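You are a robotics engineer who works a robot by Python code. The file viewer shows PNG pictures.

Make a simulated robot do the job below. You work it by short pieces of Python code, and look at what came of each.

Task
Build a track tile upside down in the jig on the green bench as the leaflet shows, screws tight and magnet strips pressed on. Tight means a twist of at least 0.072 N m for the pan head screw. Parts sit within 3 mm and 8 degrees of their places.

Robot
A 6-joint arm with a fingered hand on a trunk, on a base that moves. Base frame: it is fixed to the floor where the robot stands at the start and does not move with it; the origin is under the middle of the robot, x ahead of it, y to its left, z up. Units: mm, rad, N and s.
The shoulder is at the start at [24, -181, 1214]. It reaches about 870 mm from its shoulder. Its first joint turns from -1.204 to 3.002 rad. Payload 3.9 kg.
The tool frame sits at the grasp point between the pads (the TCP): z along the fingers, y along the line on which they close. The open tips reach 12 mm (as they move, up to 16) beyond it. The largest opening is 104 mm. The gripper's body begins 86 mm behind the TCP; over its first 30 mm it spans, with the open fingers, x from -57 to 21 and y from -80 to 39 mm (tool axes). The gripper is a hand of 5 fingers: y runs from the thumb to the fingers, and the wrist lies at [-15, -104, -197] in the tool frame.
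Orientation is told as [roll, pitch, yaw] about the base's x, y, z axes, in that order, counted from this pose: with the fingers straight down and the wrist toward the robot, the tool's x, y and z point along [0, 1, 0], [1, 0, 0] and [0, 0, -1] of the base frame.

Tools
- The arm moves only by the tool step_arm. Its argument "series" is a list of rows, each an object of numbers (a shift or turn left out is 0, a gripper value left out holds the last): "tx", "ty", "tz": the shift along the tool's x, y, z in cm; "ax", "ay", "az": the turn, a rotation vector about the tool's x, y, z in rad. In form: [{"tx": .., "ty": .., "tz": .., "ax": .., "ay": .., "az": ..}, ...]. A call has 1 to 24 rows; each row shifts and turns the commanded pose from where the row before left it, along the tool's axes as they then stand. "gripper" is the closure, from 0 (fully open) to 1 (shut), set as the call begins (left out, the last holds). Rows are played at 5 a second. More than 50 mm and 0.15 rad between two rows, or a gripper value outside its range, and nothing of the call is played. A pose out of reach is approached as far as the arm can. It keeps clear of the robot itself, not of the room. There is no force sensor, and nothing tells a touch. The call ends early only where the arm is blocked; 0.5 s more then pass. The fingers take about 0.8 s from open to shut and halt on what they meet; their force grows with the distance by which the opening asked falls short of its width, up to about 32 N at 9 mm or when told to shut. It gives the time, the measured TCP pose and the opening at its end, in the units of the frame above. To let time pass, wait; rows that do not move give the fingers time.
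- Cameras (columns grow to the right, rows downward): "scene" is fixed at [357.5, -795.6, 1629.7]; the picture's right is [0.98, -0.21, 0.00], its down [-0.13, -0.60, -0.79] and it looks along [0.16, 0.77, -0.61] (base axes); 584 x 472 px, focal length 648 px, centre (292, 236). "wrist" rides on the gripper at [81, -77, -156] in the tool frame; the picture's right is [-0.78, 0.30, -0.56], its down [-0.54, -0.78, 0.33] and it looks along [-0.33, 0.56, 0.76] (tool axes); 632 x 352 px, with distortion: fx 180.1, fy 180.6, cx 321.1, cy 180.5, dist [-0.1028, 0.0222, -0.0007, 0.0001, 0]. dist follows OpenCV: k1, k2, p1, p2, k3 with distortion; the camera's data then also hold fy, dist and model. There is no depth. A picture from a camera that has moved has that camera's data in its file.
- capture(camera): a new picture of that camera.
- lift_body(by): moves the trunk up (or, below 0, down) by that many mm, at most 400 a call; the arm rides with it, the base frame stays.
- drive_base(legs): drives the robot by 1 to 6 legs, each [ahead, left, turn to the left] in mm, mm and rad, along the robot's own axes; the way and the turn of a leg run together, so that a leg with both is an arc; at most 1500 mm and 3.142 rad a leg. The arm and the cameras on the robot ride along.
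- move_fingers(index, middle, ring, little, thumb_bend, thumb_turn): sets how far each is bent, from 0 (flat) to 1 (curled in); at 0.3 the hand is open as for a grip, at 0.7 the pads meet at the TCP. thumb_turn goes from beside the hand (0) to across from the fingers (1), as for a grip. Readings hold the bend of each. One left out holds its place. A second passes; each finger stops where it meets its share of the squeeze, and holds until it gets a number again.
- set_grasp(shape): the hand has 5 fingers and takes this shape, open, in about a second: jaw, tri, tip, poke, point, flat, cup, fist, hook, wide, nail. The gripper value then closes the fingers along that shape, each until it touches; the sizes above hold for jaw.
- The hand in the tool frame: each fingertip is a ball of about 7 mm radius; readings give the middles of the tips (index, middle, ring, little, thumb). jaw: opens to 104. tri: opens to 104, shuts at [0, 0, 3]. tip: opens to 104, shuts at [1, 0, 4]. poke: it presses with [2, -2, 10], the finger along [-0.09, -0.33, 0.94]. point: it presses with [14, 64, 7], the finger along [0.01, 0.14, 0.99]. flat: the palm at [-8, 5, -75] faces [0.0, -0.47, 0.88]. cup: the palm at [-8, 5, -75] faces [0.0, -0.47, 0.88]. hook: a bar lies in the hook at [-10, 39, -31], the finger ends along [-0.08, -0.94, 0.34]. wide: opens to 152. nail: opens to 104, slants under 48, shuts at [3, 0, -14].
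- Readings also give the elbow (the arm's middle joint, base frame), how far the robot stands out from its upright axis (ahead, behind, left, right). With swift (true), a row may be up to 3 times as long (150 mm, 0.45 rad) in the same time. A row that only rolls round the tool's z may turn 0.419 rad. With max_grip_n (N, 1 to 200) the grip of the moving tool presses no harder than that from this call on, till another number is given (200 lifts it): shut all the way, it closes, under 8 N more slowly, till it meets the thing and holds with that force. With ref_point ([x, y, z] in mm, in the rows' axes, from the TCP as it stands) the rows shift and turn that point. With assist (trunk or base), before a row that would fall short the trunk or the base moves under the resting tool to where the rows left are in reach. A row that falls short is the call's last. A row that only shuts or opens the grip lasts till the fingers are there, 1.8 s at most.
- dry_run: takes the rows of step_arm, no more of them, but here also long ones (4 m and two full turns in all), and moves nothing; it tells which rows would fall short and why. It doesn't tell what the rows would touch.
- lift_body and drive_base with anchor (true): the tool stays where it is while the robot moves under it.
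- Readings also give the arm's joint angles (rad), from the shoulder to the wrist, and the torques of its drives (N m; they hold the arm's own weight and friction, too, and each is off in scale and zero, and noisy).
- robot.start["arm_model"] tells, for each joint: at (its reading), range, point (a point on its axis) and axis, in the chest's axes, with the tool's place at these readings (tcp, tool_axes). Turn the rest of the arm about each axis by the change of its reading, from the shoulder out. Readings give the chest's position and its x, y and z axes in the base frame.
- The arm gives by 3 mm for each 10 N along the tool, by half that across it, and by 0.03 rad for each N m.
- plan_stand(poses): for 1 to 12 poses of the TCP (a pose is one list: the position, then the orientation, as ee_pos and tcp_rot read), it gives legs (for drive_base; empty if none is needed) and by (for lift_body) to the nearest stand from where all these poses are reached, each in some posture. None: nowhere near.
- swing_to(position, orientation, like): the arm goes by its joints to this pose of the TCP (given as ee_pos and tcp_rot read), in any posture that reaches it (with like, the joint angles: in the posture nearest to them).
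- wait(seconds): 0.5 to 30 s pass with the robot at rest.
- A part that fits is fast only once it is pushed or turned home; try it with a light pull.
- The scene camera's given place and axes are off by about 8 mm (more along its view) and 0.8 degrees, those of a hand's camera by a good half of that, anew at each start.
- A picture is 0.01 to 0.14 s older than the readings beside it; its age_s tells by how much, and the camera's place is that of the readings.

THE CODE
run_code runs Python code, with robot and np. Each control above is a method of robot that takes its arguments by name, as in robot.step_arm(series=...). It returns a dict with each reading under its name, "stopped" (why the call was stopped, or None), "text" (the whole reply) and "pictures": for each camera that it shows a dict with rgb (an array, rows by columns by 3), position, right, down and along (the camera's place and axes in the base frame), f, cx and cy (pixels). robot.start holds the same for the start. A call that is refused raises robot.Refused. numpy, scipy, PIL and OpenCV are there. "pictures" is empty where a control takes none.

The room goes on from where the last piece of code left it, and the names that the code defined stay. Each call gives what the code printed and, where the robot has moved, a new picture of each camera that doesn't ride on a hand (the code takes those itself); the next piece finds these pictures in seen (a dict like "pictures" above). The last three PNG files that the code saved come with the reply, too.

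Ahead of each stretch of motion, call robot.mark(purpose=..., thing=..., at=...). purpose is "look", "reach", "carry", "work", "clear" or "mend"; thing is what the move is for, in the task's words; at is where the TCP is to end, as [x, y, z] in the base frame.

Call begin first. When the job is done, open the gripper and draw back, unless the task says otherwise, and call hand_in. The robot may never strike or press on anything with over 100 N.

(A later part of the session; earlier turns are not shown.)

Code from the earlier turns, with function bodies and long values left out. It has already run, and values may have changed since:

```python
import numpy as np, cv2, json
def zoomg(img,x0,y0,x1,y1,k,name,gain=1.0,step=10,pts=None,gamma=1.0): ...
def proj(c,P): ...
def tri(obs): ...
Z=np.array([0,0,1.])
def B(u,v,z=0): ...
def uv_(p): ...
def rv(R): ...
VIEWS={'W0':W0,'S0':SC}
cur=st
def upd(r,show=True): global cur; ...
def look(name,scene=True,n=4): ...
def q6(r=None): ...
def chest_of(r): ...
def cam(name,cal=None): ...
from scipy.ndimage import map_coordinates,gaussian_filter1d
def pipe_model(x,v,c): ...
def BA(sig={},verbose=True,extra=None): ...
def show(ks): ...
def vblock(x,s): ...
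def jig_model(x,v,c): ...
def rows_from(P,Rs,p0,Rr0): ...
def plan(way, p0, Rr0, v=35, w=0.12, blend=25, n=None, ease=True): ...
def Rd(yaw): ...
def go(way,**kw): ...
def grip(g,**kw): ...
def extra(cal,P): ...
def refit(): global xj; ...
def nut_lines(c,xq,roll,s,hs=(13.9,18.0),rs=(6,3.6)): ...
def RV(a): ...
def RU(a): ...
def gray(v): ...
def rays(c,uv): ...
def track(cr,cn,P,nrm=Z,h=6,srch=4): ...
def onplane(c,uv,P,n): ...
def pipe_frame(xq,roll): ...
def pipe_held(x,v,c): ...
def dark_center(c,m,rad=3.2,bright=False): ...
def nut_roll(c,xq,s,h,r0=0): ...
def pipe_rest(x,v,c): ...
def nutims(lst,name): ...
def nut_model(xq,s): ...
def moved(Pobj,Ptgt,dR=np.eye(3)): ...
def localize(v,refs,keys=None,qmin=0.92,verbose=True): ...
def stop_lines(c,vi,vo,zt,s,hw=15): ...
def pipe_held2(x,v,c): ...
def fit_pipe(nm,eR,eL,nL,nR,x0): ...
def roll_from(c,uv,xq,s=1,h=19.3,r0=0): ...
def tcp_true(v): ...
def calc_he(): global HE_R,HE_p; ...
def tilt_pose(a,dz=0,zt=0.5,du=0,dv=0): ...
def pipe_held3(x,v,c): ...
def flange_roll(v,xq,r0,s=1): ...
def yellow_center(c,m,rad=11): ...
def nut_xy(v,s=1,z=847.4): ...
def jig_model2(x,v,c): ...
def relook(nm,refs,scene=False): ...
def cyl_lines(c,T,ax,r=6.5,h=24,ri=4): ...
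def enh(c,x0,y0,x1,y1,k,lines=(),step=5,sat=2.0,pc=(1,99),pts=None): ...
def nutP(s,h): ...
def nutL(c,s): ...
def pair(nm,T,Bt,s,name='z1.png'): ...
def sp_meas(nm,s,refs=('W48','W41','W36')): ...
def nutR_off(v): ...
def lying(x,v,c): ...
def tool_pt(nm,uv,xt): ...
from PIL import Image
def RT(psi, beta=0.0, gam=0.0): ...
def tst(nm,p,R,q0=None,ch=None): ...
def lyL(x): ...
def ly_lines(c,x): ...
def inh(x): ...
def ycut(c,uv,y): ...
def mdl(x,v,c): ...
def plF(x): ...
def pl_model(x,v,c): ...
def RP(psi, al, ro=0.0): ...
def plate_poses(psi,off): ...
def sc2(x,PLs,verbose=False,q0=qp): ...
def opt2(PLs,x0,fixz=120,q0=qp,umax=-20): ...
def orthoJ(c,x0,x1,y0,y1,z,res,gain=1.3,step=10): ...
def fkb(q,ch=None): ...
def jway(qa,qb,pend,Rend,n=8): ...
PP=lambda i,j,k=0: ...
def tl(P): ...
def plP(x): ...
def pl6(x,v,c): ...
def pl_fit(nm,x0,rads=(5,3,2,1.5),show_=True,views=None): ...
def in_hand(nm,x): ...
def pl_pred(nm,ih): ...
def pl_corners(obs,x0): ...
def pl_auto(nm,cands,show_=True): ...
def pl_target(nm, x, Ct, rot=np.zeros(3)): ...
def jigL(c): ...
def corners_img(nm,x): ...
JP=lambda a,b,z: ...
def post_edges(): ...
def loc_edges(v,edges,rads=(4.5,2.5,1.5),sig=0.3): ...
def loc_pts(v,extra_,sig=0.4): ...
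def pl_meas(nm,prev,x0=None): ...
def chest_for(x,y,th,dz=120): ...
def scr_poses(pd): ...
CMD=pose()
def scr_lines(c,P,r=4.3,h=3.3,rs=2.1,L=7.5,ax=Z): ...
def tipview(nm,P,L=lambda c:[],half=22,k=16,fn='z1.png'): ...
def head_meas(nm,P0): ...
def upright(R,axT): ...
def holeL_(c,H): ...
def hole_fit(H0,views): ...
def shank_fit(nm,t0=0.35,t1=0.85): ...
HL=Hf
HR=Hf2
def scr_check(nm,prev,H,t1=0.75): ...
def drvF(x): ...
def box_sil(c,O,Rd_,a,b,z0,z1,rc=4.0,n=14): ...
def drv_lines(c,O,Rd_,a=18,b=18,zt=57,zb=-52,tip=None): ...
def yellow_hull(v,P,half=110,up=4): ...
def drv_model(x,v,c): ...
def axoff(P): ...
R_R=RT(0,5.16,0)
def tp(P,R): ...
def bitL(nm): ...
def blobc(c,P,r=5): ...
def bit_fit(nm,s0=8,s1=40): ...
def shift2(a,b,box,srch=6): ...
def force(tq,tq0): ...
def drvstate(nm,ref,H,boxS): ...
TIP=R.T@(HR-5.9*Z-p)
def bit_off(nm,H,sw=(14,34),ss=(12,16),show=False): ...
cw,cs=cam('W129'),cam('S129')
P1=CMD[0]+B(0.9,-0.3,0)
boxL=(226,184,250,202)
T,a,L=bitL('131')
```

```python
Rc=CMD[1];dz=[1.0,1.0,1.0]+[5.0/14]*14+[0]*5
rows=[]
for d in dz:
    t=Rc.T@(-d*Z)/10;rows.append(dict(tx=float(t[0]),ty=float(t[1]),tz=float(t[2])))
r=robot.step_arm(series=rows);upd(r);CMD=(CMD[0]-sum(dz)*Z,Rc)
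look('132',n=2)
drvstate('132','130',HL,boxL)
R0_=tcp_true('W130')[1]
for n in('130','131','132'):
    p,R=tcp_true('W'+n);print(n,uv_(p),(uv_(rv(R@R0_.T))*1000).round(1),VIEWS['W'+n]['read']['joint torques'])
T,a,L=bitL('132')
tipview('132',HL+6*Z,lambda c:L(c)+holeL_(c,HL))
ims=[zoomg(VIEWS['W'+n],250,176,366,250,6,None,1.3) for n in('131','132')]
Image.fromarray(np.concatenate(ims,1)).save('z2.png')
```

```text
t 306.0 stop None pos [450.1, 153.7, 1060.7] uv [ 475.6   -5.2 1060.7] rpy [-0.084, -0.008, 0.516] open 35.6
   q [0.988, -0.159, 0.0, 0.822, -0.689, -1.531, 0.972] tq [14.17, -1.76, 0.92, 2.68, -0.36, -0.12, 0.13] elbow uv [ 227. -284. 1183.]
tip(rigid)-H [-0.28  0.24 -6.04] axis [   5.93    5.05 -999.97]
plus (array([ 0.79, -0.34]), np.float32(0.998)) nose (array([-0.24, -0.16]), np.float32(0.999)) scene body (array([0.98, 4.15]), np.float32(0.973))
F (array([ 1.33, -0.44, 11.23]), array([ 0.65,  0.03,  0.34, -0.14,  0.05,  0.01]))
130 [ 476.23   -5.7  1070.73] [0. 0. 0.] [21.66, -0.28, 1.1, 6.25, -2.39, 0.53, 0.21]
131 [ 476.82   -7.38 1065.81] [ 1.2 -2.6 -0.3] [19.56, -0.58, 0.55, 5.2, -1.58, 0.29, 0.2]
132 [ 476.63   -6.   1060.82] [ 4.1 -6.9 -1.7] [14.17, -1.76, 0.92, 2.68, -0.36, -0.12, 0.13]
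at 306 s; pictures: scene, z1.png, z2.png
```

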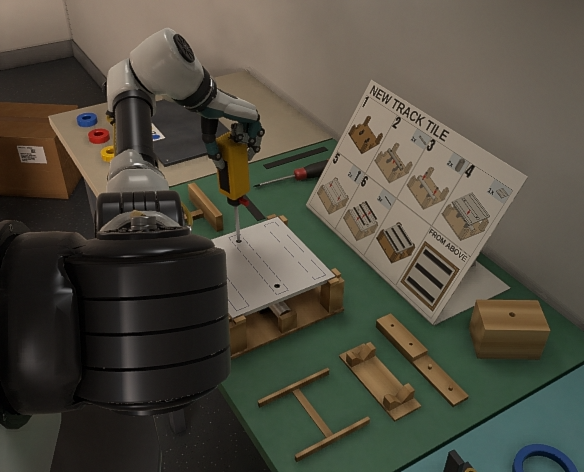

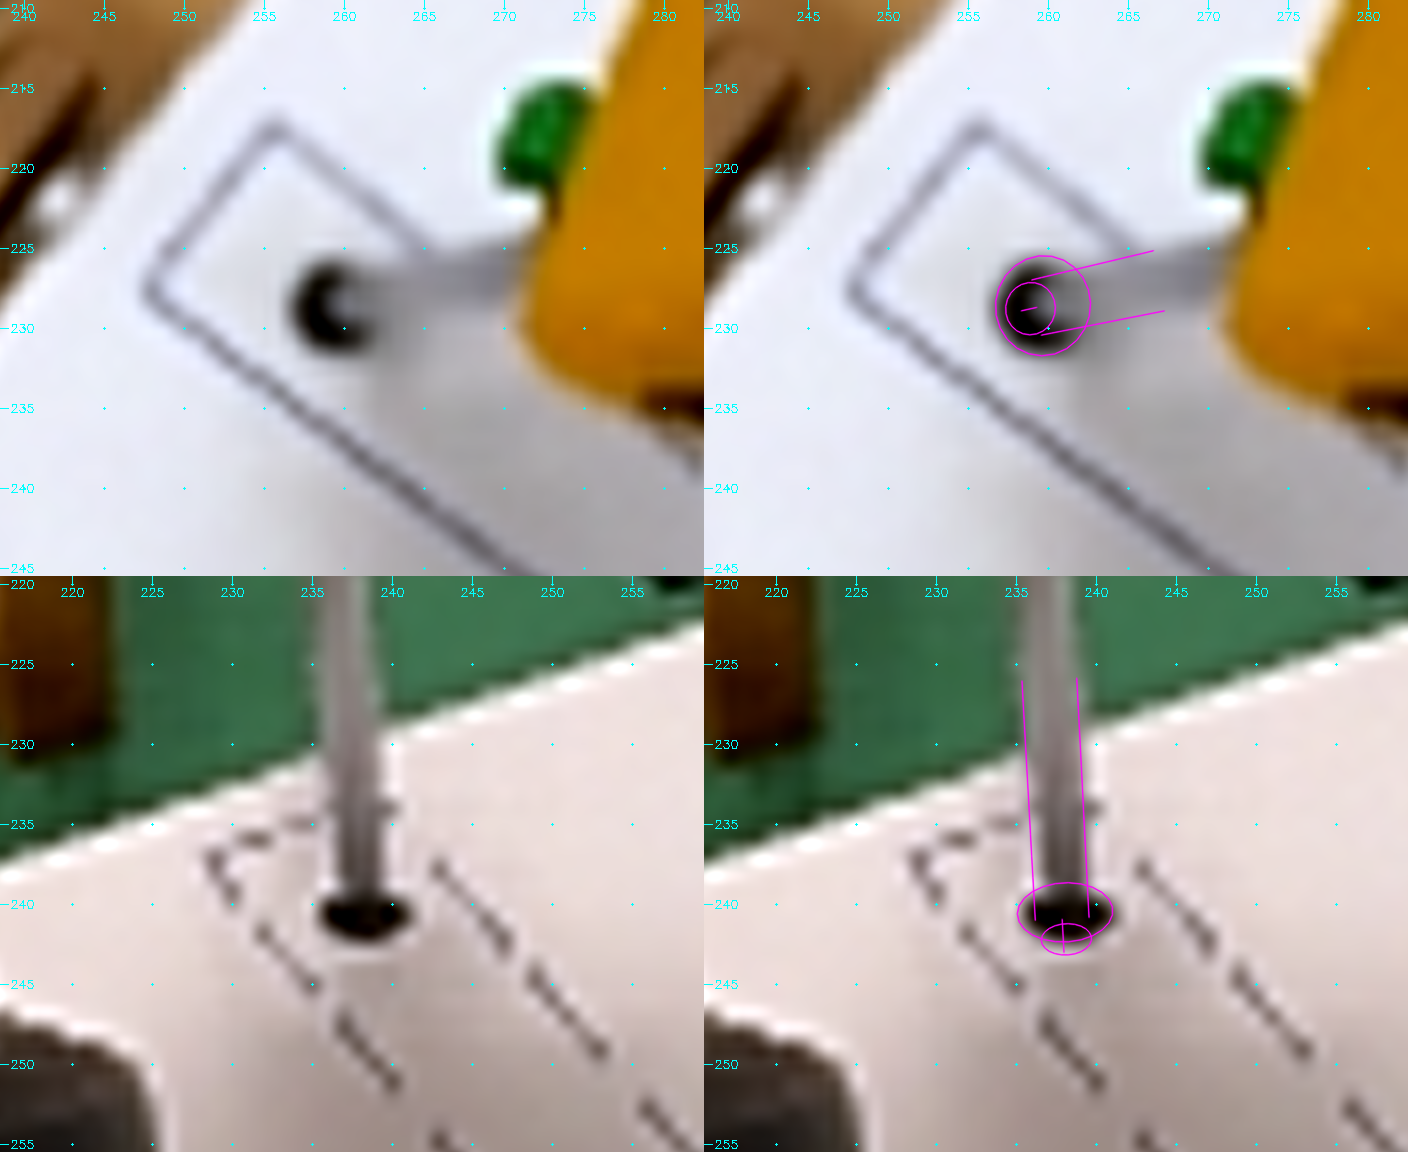

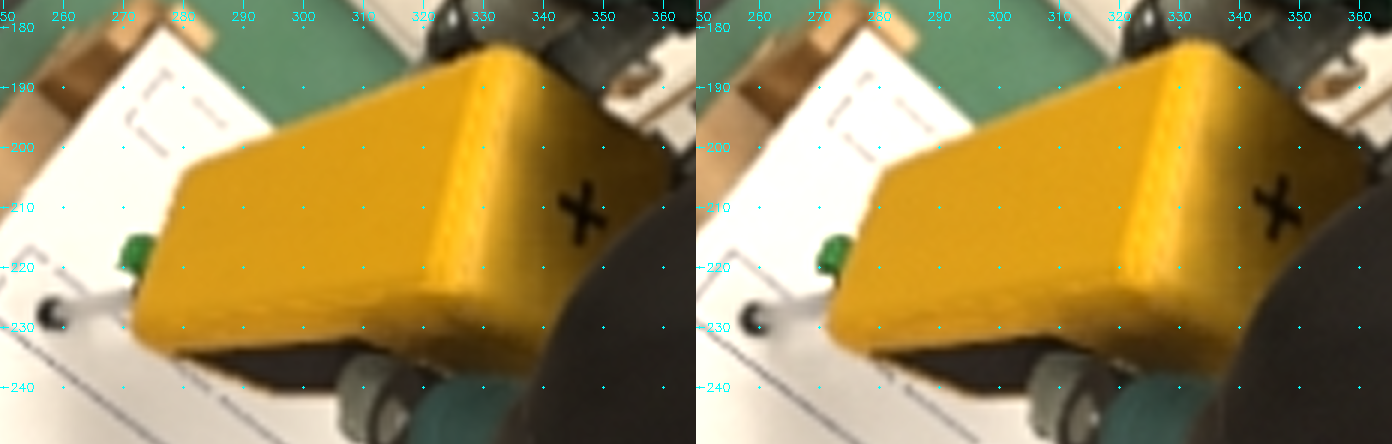

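```python
r=robot.wait(seconds=0.6);upd(r)
look('133',n=2)
drvstate('133','130',HL,boxL)
for n in('132','133'):
    p,R=tcp_true('W'+n);print(n,uv_(p),(uv_(rv(R@R0_.T))*1000).round(1),VIEWS['W'+n]['read']['joint torques'])
T,a,L=bitL('133')
tipview('133',HL+6*Z,lambda c:L(c)+holeL_(c,HL))
ims=[zoomg(VIEWS['W'+n],250,176,366,250,6,None,1.3) for n in('132','133')]
Image.fromarray(np.concatenate(ims,1)).save('z2.png')
```

```text
t 309.0 stop None pos [452.4, 153.6, 1059.9] uv [ 477.7   -6.1 1059.9] rpy [-0.084, -0.003, 0.516] open 34.8
   q [0.981, -0.159, 0.0, 0.827, -0.691, -1.531, 0.969] tq [15.92, -1.13, 0.95, 2.86, -0.5, -0.1, 0.21] elbow uv [ 230. -284. 1181.]
tip(rigid)-H [-1.18 -1.08 -7.28] axis [   3.31    4.57 -999.98]
plus (array([ 1.13, -0.17]), np.float32(0.997)) nose (array([0.38, 0.22]), np.float32(0.995)) scene body (array([0.39, 3.82]), np.float32(0.969))
F (array([ 0.95, -0.07,  8.97]), array([ 0.64,  0.03,  0.34, -0.14,  0.05,  0.01]))
132 [ 476.63   -6.   1060.82] [ 4.1 -6.9 -1.7] [14.17, -1.76, 0.92, 2.68, -0.36, -0.12, 0.13]
133 [ 476.22   -7.24 1059.59] [ 3.6 -4.3  3.2] [15.92, -1.13, 0.95, 2.86, -0.5, -0.1, 0.21]
at 309 s; pictures: scene, z1.png, z2.png
```

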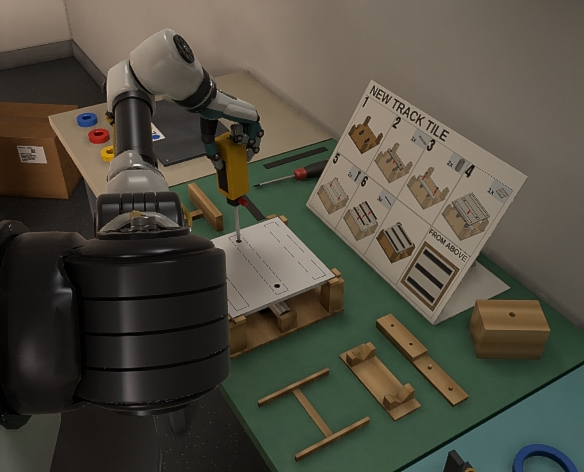

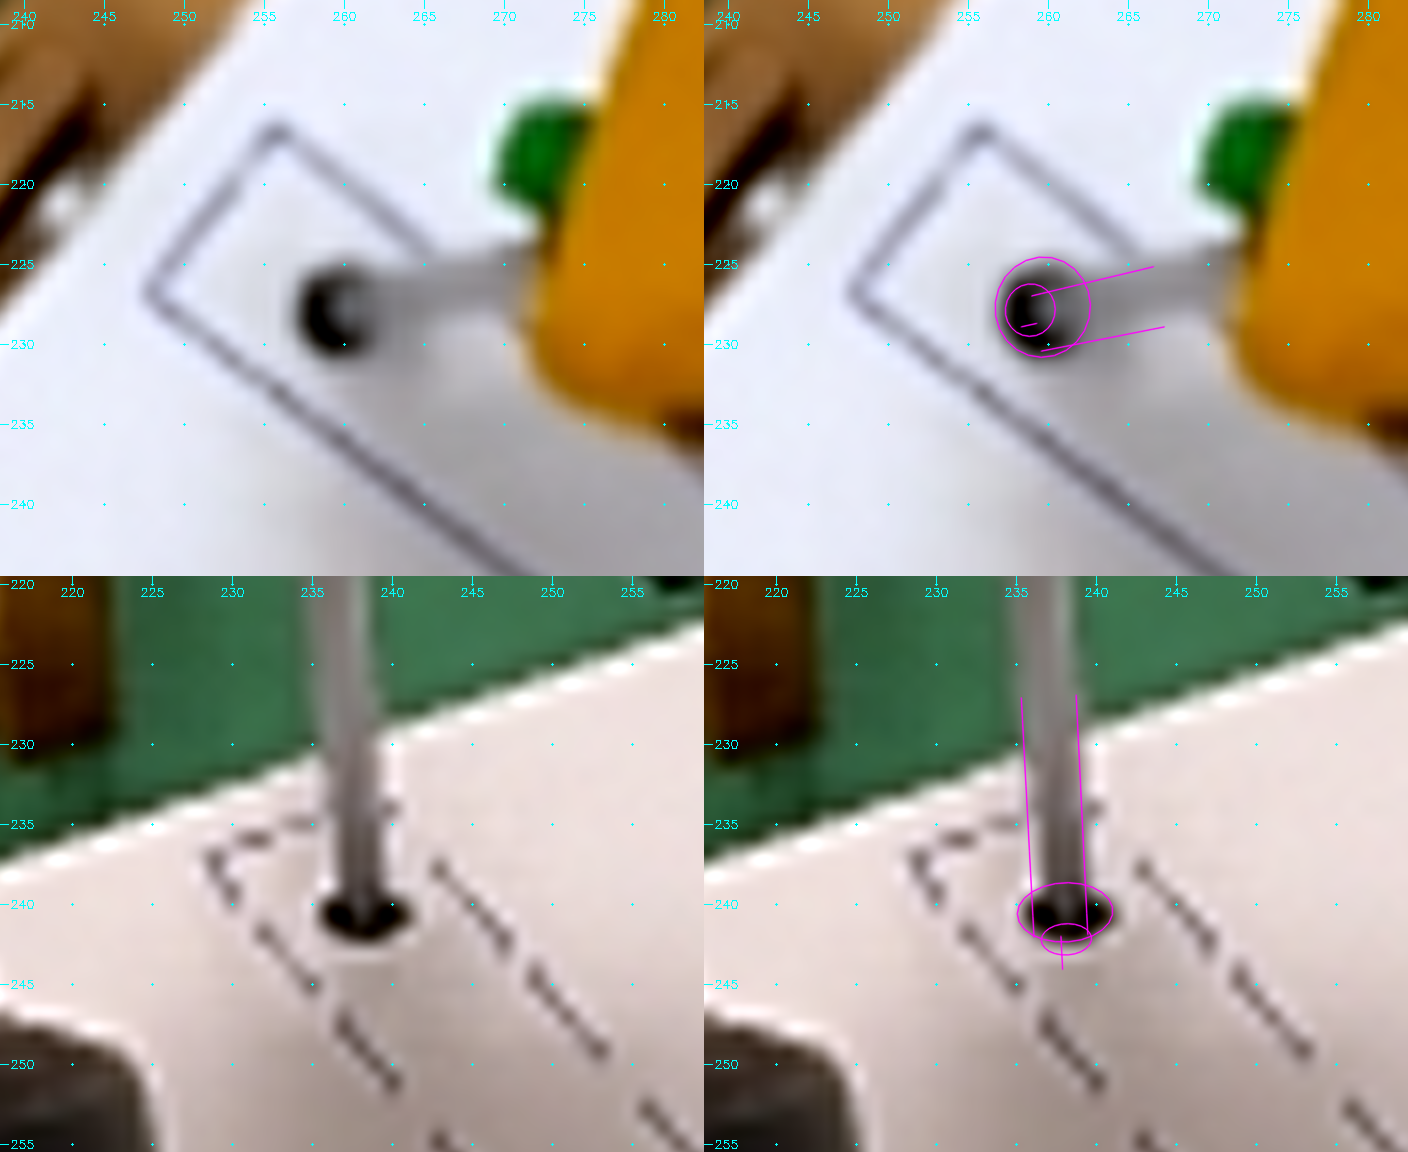

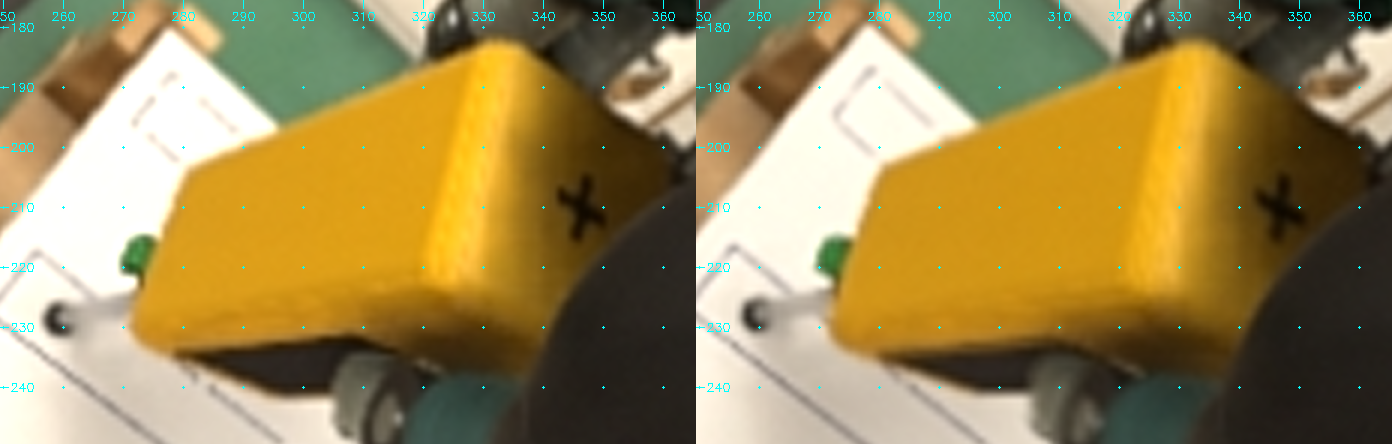

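```python
def wrench(tq,tq0):
    q=q6();ch=chest_of(cur);J=[]
    p0,R0=fkb(q,ch)[:2]
    for i in range(6):
        d=np.zeros(6);d[i]=1e-4;p1,R1=fkb(q+d,ch)[:2];J.append(np.r_[((p1+R1@TIP)-(p0+R0@TIP))/1e-4/1000,rv(R1@R0.T)[2]/1e-4])
    J=np.array(J);dt=(np.array(tq)-np.array(tq0))[[0,1,3,4,5,6]];w=1/np.array([.6,.5,.25,.1,.05,.02])
    return -np.linalg.lstsq(J*w[:,None],dt*w,rcond=None)[0],J[5]
tq0=(np.array(VIEWS['W130']['read']['joint torques'])+np.array(VIEWS['W129']['read']['joint torques']))/2
out=[]
for i in range(4):
    r=robot.wait(seconds=0.5);out.append(r)
upd(r)
for n in('131','132','133'): print(n,wrench(VIEWS['W'+n]['read']['joint torques'],tq0)[0].round(3).tolist())
for r in out: print(r['time'],r['ee_pos'],r['tcp_rot'],r['joint torques'],wrench(r['joint torques'],tq0)[0].round(3).tolist())
print(wrench(tq0,tq0)[1].round(4).tolist())
```

```text
t 313.7 stop None pos [450.9, 152.4, 1058.7] uv [ 475.9   -6.7 1058.7] rpy [-0.086, -0.002, 0.516] open 34.4
   q [0.981, -0.159, 0.0, 0.827, -0.689, -1.531, 0.97] tq [16.13, -0.63, 1.02, 3.05, -0.7, 0.03, 0.18] elbow uv [ 230. -284. 1181.]
131 [0.631, 0.082, 3.62, -0.008]
132 [1.165, 0.165, 11.103, -0.067]
133 [1.147, 0.139, 9.977, 0.023]
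311.9 [452.1, 153.1, 1060.4] [-0.086, -0.002, 0.516] [15.92, -1.01, 0.84, 3.5, -0.61, 0.04, 0.2] [1.134, -0.033, 9.021, -0.025]
312.5 [452.1, 153.1, 1060.3] [-0.086, -0.002, 0.517] [15.77, -0.77, 0.79, 3.55, -0.73, -0.15, 0.27] [1.028, 0.297, 8.778, 0.127]
313.1 [451.6, 152.5, 1058.8] [-0.086, -0.003, 0.517] [15.36, -1.0, 1.12, 2.78, -0.51, -0.1, 0.21] [0.903, 0.064, 10.521, 0.03]
313.7 [450.9, 152.4, 1058.7] [-0.086, -0.002, 0.516] [16.13, -0.63, 1.02, 3.05, -0.7, 0.03, 0.18] [0.577, -0.089, 9.771, -0.019]
[-0.0517, 0.1398, 0.0053, -0.7911]
at 314 s; pictures: scene
```

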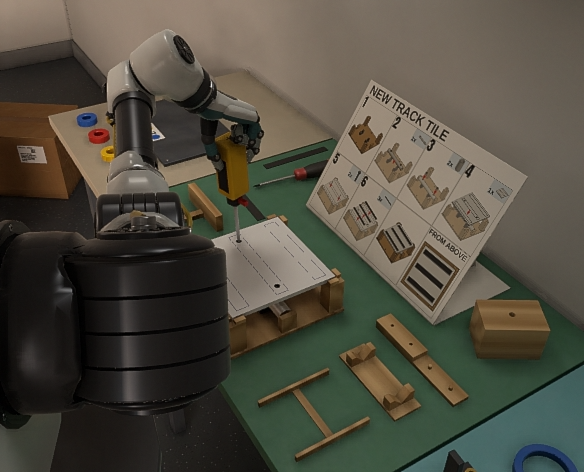

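```python
def burst(n):
    o=[]
    for i in range(n):
        r=robot.capture(camera='wrist');o.append(r['pictures']['wrist'])
    return o
bA=burst(8)
def zrows(dz):
    return [dict(zip(('tx','ty','tz'),map(float,CMD[1].T@(d*Z)/10))) for d in dz]
r1=robot.step_arm(series=zrows([-2,-2,0,0]));bB=burst(10);r2=robot.wait(seconds=0.5);bC=burst(4)
CMD=(CMD[0]-4*Z,CMD[1])
r3=robot.step_arm(series=zrows([4,8,10,6]));upd(r3);CMD=(CMD[0]+28*Z,CMD[1])
for r in (r1,r2): print(r['time'],r['ee_pos'],r['tcp_rot'],r['joint torques'],wrench(r['joint torques'],tq0)[0].round(3).tolist())
look('134')
print(bA[0].keys(),VIEWS['W134'].keys())
```

```text
t 320.4 stop None pos [451.0, 153.6, 1078.9] uv [ 476.4   -5.6 1078.9] rpy [-0.088, -0.003, 0.515] open 34.6
   q [1.005, -0.162, 0.0, 0.85, -0.688, -1.573, 0.944] tq [22.25, -0.52, 0.82, 6.15, -2.37, 0.52, 0.2] elbow uv [ 230. -286. 1186.]
317.4 [451.3, 152.1, 1056.8] [-0.084, -0.006, 0.52] [13.19, -0.84, 0.94, 1.52, 0.19, -0.25, 0.17] [1.126, -0.1, 14.605, -0.045]
318.8 [450.5, 153.7, 1057.2] [-0.086, -0.003, 0.518] [13.69, -0.85, 0.98, 2.7, -0.35, -0.37, 0.27] [1.074, 0.379, 11.656, 0.151]
dict_keys(['position', 'right', 'down', 'along', 'f', 'cx', 'cy', 'fy', 'dist', 'model', 'age_s', 'rgb']) dict_keys(['position', 'right', 'down', 'along', 'f', 'cx', 'cy', 'fy', 'dist', 'model', 'age_s', 'rgb', 'tcp', 'read'])
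at 320 s; pictures: scene
```

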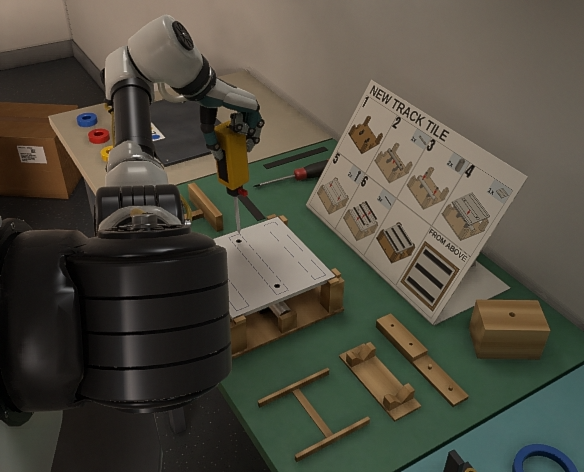

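```python
localize('W134',['W130','W129'])
def frame_state(w,nm):
    w=dict(w);w['tcp']=VIEWS['W133']['tcp'];w['read']=VIEWS['W133']['read'];VIEWS[nm]=w
    localize(nm,['W130','W129'],verbose=False,qmin=0.88)
    p,R=tcp_true(nm)
    a=shift2(VIEWS['W132'],w,(340,203,353,217),5)[0];b=shift2(VIEWS['W132'],w,(300,226,322,234),5)[0];c=shift2(VIEWS['W132'],w,(322,178,342,192),5)[0]
    return uv_(p),(uv_(rv(R@R0_.T))*1000).round(1),a,b,c
for nm,b in(('A',bA),('B',bB),('C',bC)):
    for i,w in enumerate(b): print(nm,i,*frame_state(w,'Wb%s%d'%(nm,i)))
print('134',*frame_state(VIEWS['W134'],'Wb134'))
ims=[zoomg(w,255,176,366,250,3,None,1.3,step=0) for w in bA[:8]+bB[:8]]
Image.fromarray(np.concatenate([np.concatenate(ims[i:i+4],1) for i in(0,4,8,12)],0)).save('z1.png')
```

```text
loc W134 16 ['sAfl', 'sAfr'] rms 0.06 dv [ 0.19 -0.45  0.22] [-0.94 -1.3  -0.08]
A 0 [ 476.27   -6.94 1058.86] [ 2.2 -0.6  1.5] [ 1.43 -0.44] [ 1.22 -0.28] [ 0.87 -0.68]
A 1 [ 475.95   -7.66 1057.99] [1.3 0.4 2. ] [ 1.33 -0.44] [ 0.87 -0.52] [ 0.88 -0.78]
A 2 [ 476.23   -7.57 1058.04] [1.4 0.  1.6] [ 1.58 -0.31] [1.41 0.1 ] [ 0.72 -0.49]
A 3 [ 476.29   -7.48 1057.94] [ 1.4 -0.2  2. ] [ 1.84 -0.11] [1.96 0.69] [ 0.67 -0.15]
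A 4 [ 476.29   -6.78 1058.28] [0.9 0.3 2.9] [2.66 0.41] [4.  2.4] [0.86 0.73]
A 5 [ 476.37   -6.71 1059.  ] [ 1.6 -0.8  2.4] [ 1.91 -0.35] [1.8  0.26] [ 1.1  -0.48]
A 6 [ 476.29   -7.32 1059.09] [ 2.2 -0.5  2.4] [ 1.62 -0.52] [ 1.45 -0.28] [ 0.93 -0.68]
A 7 [ 476.24   -7.69 1058.25] [2.1 0.4 1.3] [ 1.44 -0.47] [ 0.92 -0.51] [ 0.99 -0.83]
B 0 [ 476.36   -6.17 1057.31] [ 3.2 -1.4  0.4] [ 1.66 -0.72] [ 1.01 -0.73] [ 1.32 -1.2 ]
B 1 [ 476.33   -6.21 1057.34] [ 3.6 -1.7  1.1] [ 2.08 -0.18] [2.26 0.74] [ 0.92 -0.37]
B 2 [ 476.16   -6.06 1058.25] [ 4.2 -2.6  2.8] [ 2.04 -0.51] [1.66 0.1 ] [ 1.24 -0.74]
B 3 [ 476.19   -6.1  1058.27] [ 4.2 -2.1  1.6] [ 1.31 -0.89] [ 0.42 -0.84] [ 1.13 -1.35]
B 4 [ 475.76   -6.64 1057.46] [ 3.9 -0.2  1.6] [ 1.06 -1.01] [ 0.06 -1.4 ] [ 1.26 -1.66]
B 5 [ 476.11   -6.59 1057.34] [ 4.1 -0.6  1.4] [ 1.18 -0.9 ] [-0.05 -0.91] [ 1.   -1.41]
B 6 [ 476.3    -6.63 1057.21] [ 4.1 -0.4  2.5] [ 1.59 -0.41] [1.3  0.12] [ 0.82 -0.75]
B 7 [ 476.42   -5.57 1057.44] [ 4.1 -0.8  4.3] [3.26 0.37] [4.76 2.26] [1.42 0.42]
B 8 [ 476.34   -5.94 1057.99] [ 4.2 -1.2  2.5] [ 1.55 -0.75] [ 0.97 -0.63] [ 1.21 -1.21]
B 9 [ 475.67   -6.45 1057.32] [3.2 0.5 2.1] [ 0.94 -0.8 ] [-0.59 -1.33] [ 1.02 -1.5 ]
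C 0 [ 476.75   -6.47 1057.16] [ 4.8 -0.4  5.3] [3.82 0.41] [5.5  2.88] [1.58 0.78]
C 1 [ 477.02   -6.4  1057.96] [ 4.8 -1.2  4.4] [ 3.27 -0.51] [3.51 1.05] [ 1.97 -0.43]
C 2 [ 476.63   -6.2  1057.52] [ 4.7 -2.8  2.1] [ 2.65 -0.89] [2.46 0.05] [ 1.91 -1.15]
C 3 [ 476.74   -6.09 1057.  ] [2.1 0.3 0.1] [ 2.22 -0.98] [ 1.7 -0.7] [ 1.69 -1.43]
134 [ 476.45   -6.51 1078.22] [-1.3 -0.7 -1.6] [ 0.89 -0.65] [-0.37 -1.22] [ 0.98 -1.3 ]
at 320 s; pictures: z1.png
```

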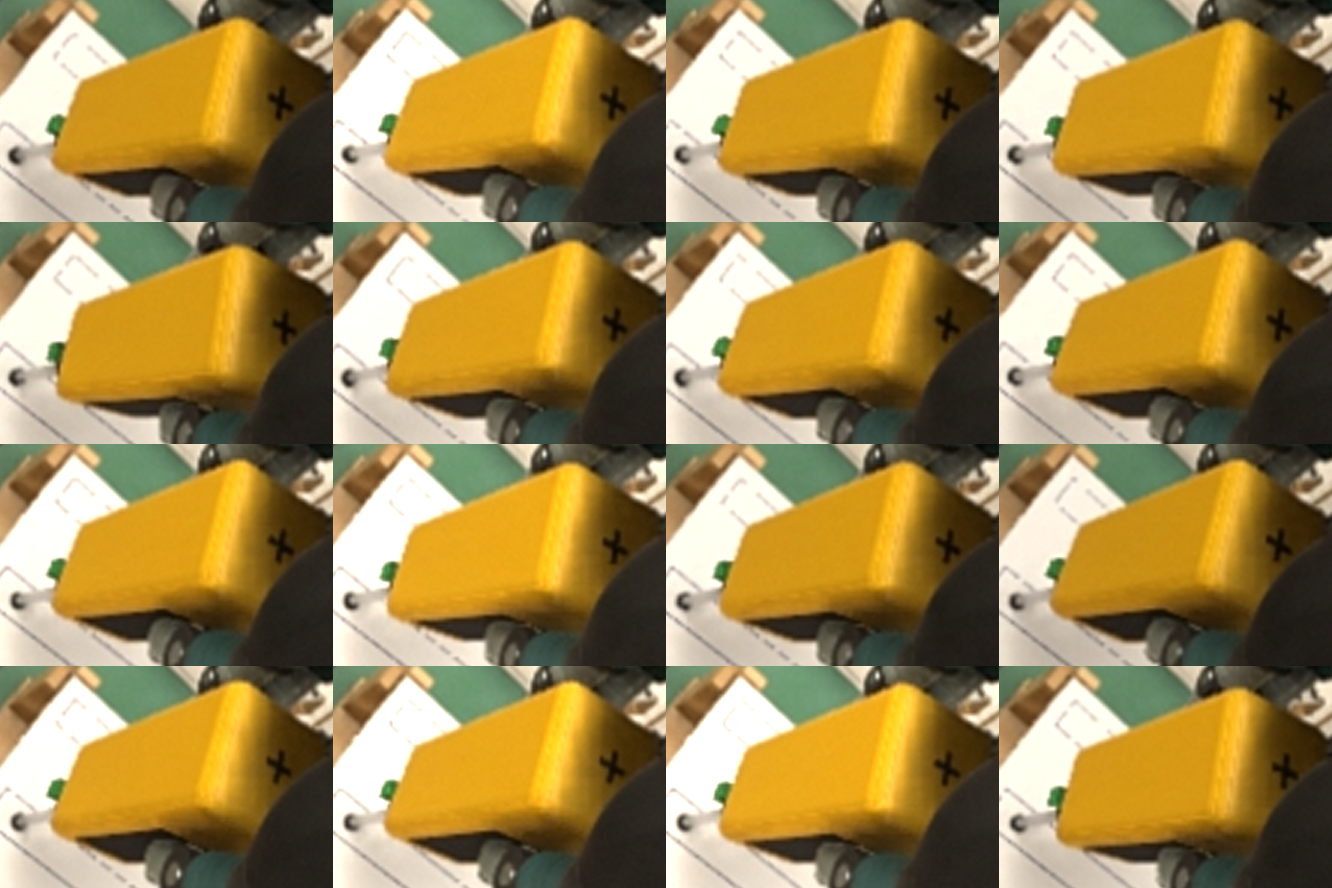

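```python
for n in('121','126','127','128','129','130','132','133','134'):
    w=VIEWS['W'+n]
    print(n,[shift2(VIEWS['W132'],w,bx,7) for bx in((340,203,353,217),(300,226,322,234),(322,178,342,192))])
cur_=cur
for n in('123','124','125','126','127'):
    cur=dict(VIEWS['W'+n]['read'])
    tq00=np.mean([VIEWS['W'+k]['read']['joint torques'] for k in('120','121','122')],0)
    print(n,wrench(cur['joint torques'],tq00)[0].round(3).tolist())
cur=cur_
ims=[zoomg(VIEWS['W'+n],255,176,366,250,4,None,1.3,step=0) for n in('126','128','129','134','bA4','bC0')]
Image.fromarray(np.concatenate([np.concatenate(ims[i:i+3],1) for i in(0,3)],0)).save('z1.png')
```

```text
121 [(array([-2.04,  0.47]), np.float32(0.992)), (array([-2.99, -1.94]), np.float32(0.991)), (array([-0.51,  0.7 ]), np.float32(0.988))]
126 [(array([-1.38,  0.31]), np.float32(0.991)), (array([-2.43, -2.01]), np.float32(0.992)), (array([-0.17,  0.62]), np.float32(0.991))]
127 [(array([-1.05,  0.83]), np.float32(0.993)), (array([-1.65, -0.22]), np.float32(0.992)), (array([-0.86,  0.91]), np.float32(0.983))]
128 [(array([0.59, 0.22]), np.float32(0.993)), (array([0.34, 0.62]), np.float32(0.991)), (array([-0.08,  0.48]), np.float32(0.991))]
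129 [(array([-1.12,  0.42]), np.float32(0.999)), (array([-0.68, -0.21]), np.float32(0.999)), (array([-0.29,  0.17]), np.float32(0.997))]
130 [(array([-0.8 ,  0.35]), np.float32(0.998)), (array([-0.27,  0.34]), np.float32(0.998)), (array([-0.35,  0.47]), np.float32(0.997))]
132 [(array([0., 0.]), np.float32(1.0)), (array([-0.,  0.]), np.float32(1.0)), (array([ 0., -0.]), np.float32(1.0))]
133 [(array([0.32, 0.17]), np.float32(0.998)), (array([0.66, 0.78]), np.float32(0.994)), (array([-0.07,  0.21]), np.float32(0.997))]
134 [(array([ 0.89, -0.65]), np.float32(0.996)), (array([-0.37, -1.22]), np.float32(0.998)), (array([ 0.98, -1.3 ]), np.float32(0.987))]
123 [0.807, 0.265, 2.685, -0.021]
124 [1.125, 0.062, 5.86, -0.051]
125 [1.073, 0.128, 4.834, -0.082]
126 [1.257, 0.055, 5.958, -0.105]
127 [0.903, -0.088, 8.471, -0.006]
at 320 s; pictures: z1.png
```

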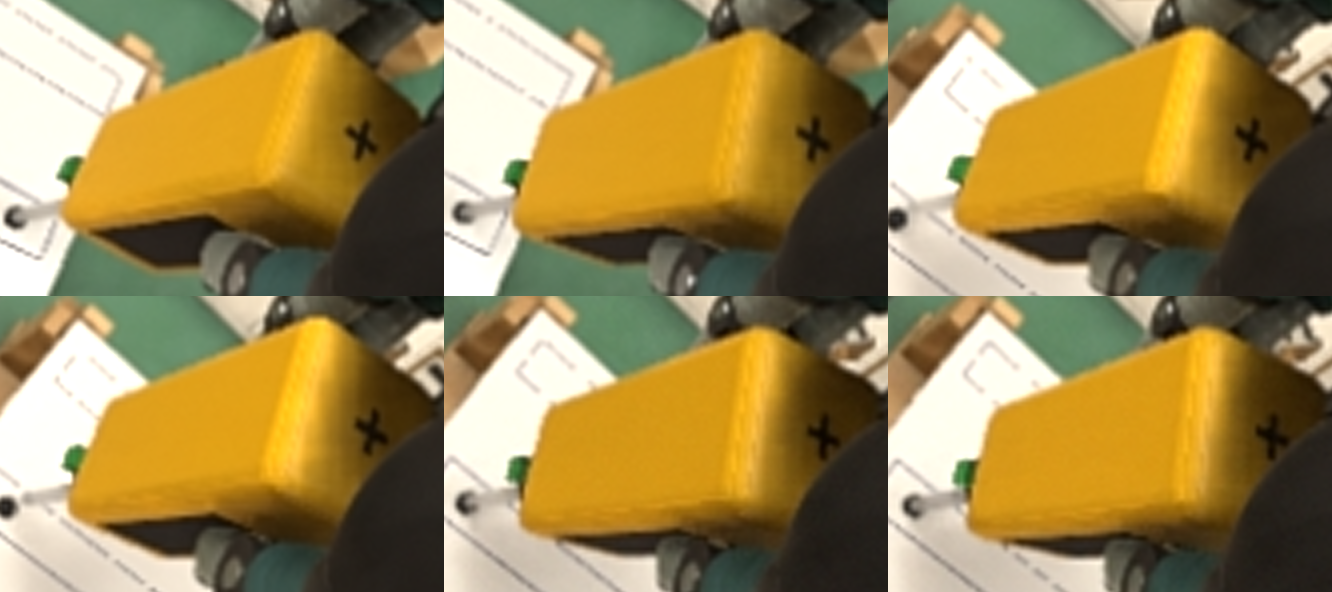

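```python
o=bit_off('134',HL,(26,42),(22,44),True);print(o)
T,a,L=bitL('134');print(uv_(T-HL))
tipview('134',HL+10*Z,lambda c:L(c)+holeL_(c,HL))
print(shift2(VIEWS['S129'],VIEWS['S134'],boxL,8),shift2(VIEWS['S129'],VIEWS['S134'],(235,228,243,236),4))
```

```text
[-1.82  3.91] [ 0.65  0.76 -0.  ] [180. 181. 183. 185. 187. 187. 187. 185. 178. 164. 150. 142. 141. 145. 156. 175. 193. 203. 206. 207. 208. 209. 208.]
[ 5.75 11.  ] [-0.91  0.42  0.  ] [106. 105. 103. 102. 100.  96.  94. 101. 105. 101. 100. 106. 106.  95.  85.  81.  80.  77.  76.  76.  76.  74.  73.]
[-6.14  6.65]
[-1.61 -1.28 11.35]
(array([-1.27, -2.11]), np.float32(0.996)) (array([-0.26,  0.17]), np.float32(0.911))
at 320 s; pictures: z1.png
```

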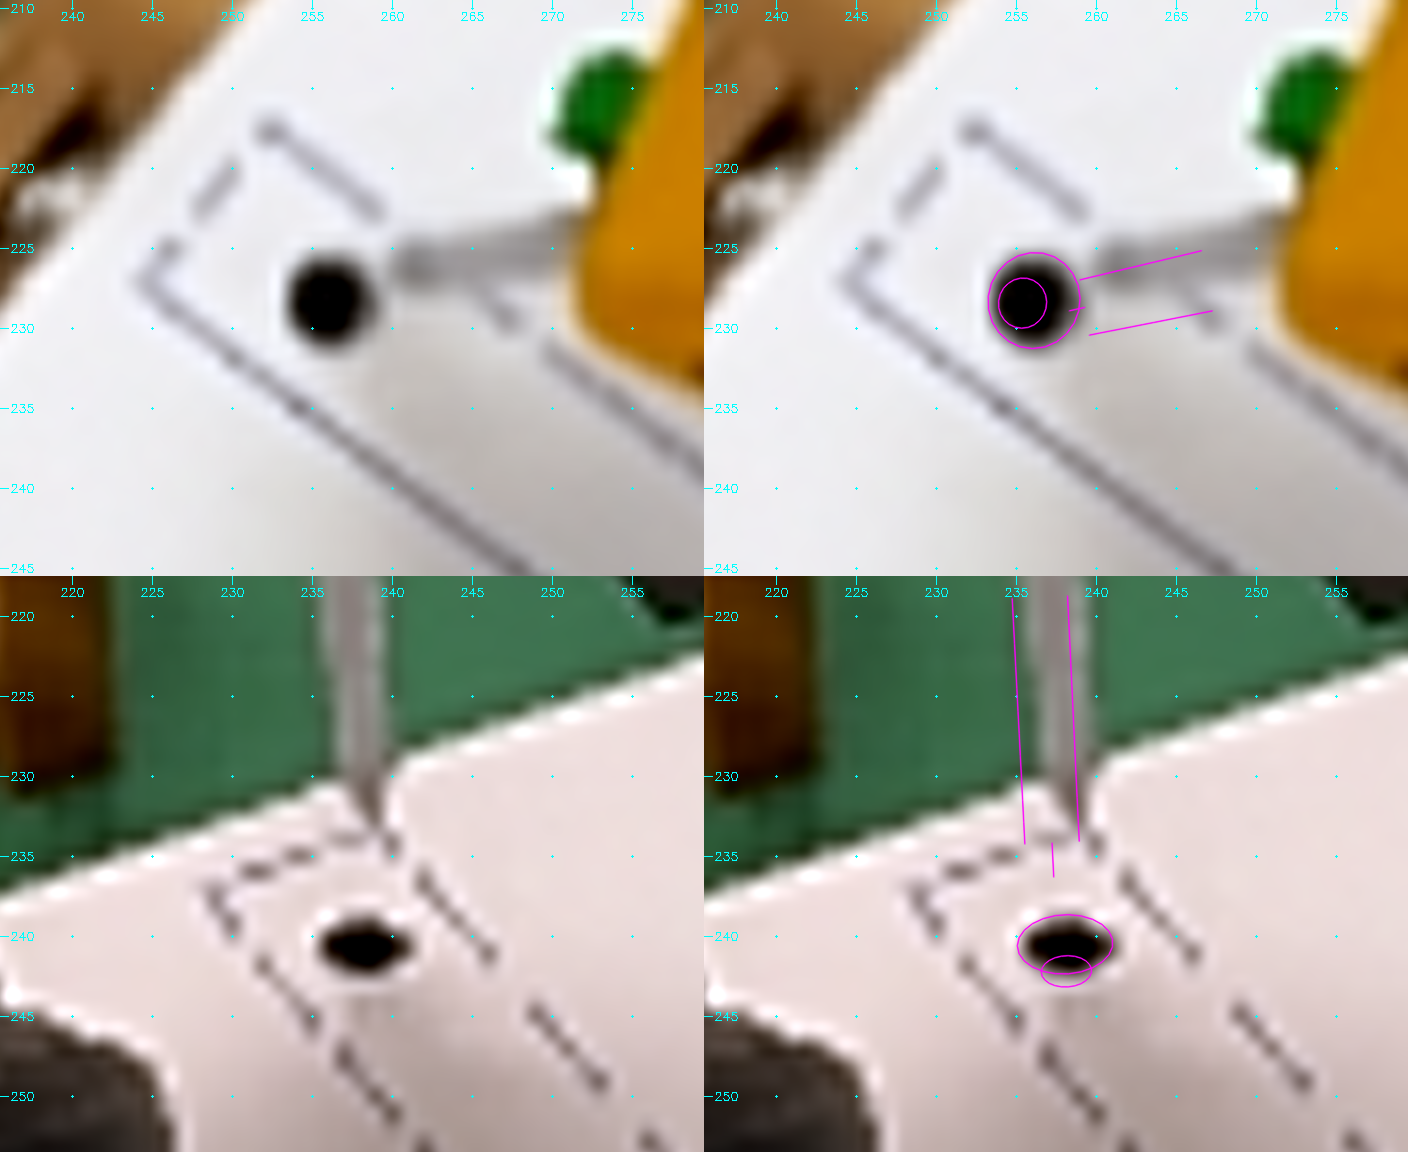

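```python
p,R=tcp_true('W134');TIP=R.T@(HL+B(1.35,0.55,14.2)-p);print(TIP)
way=[tp(HL+B(1,-25,19),RT(8.5,5.16,0)),tp(HR+B(0,10,18),R_R),tp(HR+B(0,0,6),R_R)]
robot.mark(purpose='work',thing='finish tightening the right screw with the power driver',at=list(way[-1][0]-19*Z))
go(way,v=20,blend=8)
look('135');localize('W135',['W120','W121'])
print(bit_off('135',HR,(16,34),(14,30),True))
T,a,L=bitL('135');print(uv_(T-HR))
tipview('135',HR+6*Z,lambda c:L(c)+holeL_(c,HR))
```

```text
[ 16.14   3.94 182.11]
t 322.8 stop None pos [501.8, 19.7, 1068.8] uv [ 479.6 -148.8 1068.8] rpy [-0.088, -0.007, 0.343] open 34.6
   q [0.658, -0.089, 0.0, 1.497, -0.733, -1.848, 0.822] tq [17.21, -0.1, 0.87, 5.63, -2.22, 0.51, 0.13] elbow uv [ 223. -351. 1097.]
   err uvz [ 2.7 -0.4 -1.2] rot mrad [ 2.1 -7.   3. ]
loc W135 27 ['sAfl'] rms 0.05 dv [ 0.5   0.25 -0.27] [-0.19 -0.33  1.36]
[-2.19  1.91] [ 0.77  0.64 -0.  ] [188. 192. 194. 195. 194. 193. 192. 185. 169. 147. 128. 120. 126. 144. 162. 176. 182. 182. 185. 191. 196. 201. 203.]
[-5.43 -0.03] [-0.87  0.49  0.  ] [156. 154. 156. 158. 152. 133. 104.  87.  90.  91.  94. 121. 147. 151. 151. 151. 147. 145. 149. 151. 150. 149. 148.]
[ 1.79 -2.38]
[2.98 0.25 5.05]
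at 323 s; pictures: scene, z1.png
```

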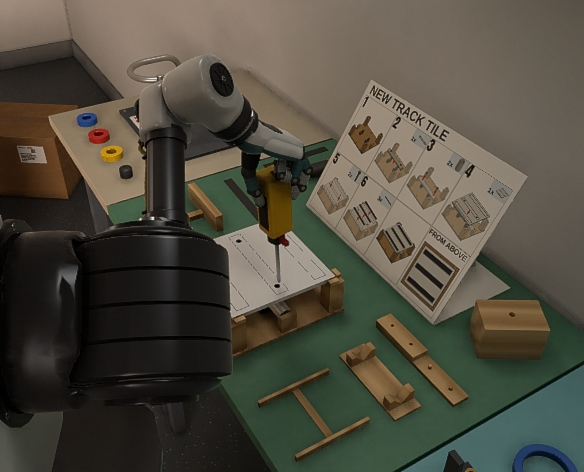

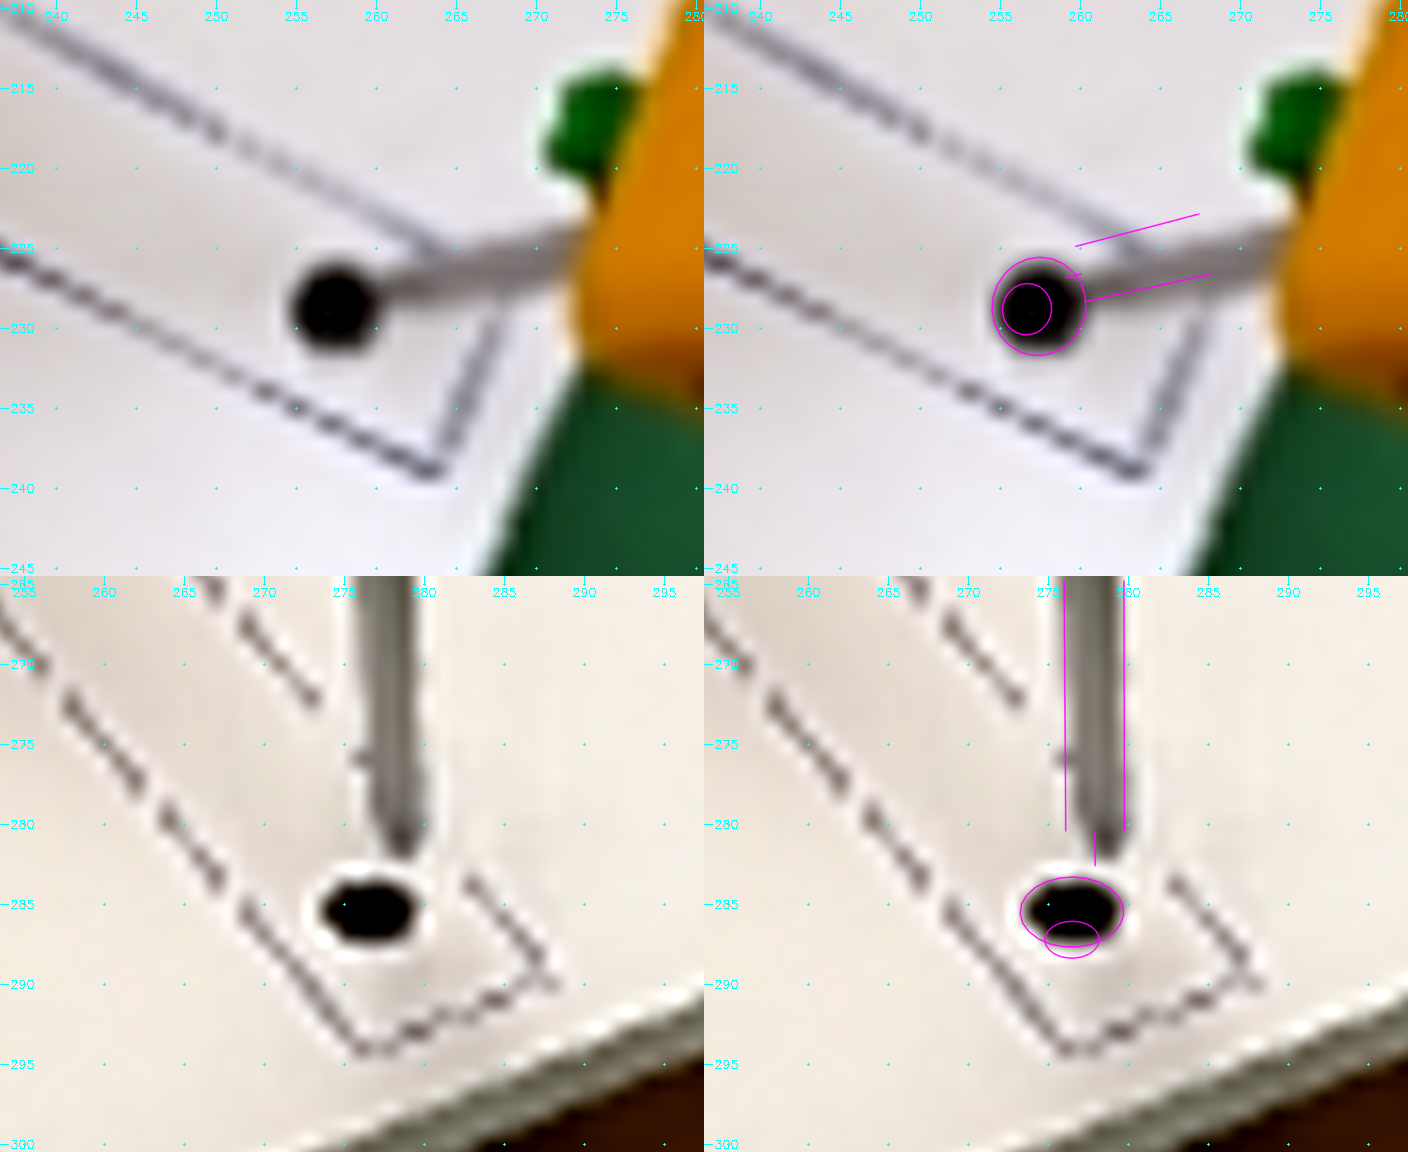

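```python
P1=CMD[0]+B(-1.0,2.4,0)
go([(P1-2.5*Z,CMD[1]),(P1-6*Z,CMD[1])],v=3,blend=1.5)
look('136');localize('W136',['W120','W121'])
print(bit_off('136',HR,(10,26),(7,16),True))
T,a,L=bitL('136');print(uv_(T-HR))
tipview('136',HR+6*Z,lambda c:L(c)+holeL_(c,HR))
```

```text
t 323.8 stop None pos [498.4, 21.7, 1063.2] uv [ 477.1 -145.8 1063.2] rpy [-0.09, -0.005, 0.342] open 34.6
   q [0.651, -0.096, 0.0, 1.485, -0.737, -1.836, 0.834] tq [17.43, -0.27, 0.8, 5.42, -2.17, 0.66, 0.23] elbow uv [ 221. -353. 1096.]
   err uvz [ 1.1  0.2 -0.8] rot mrad [ 0.1 -5.   2. ]
loc W136 27 ['sAfl'] rms 0.05 dv [-0.51 -0.98 -0.44] [-0.97  0.38 -0.18]
[-4.17  2.34] [ 0.77  0.63 -0.  ] [191. 191. 189. 187. 186. 182. 170. 153. 138. 131. 130. 133. 139. 152. 168. 180. 185. 186. 185. 183. 182. 186. 189.]
[-2.76  3.2 ] [-0.87  0.49  0.  ] [151. 151. 154. 156. 145. 132. 136. 136. 121. 102.  89.  87.  88.  92. 112. 139. 144. 138. 140. 144. 146. 146. 147.]
[-0.63 -0.68]
[ 0.63  2.17 -0.6 ]
at 324 s; pictures: scene, z1.png
```

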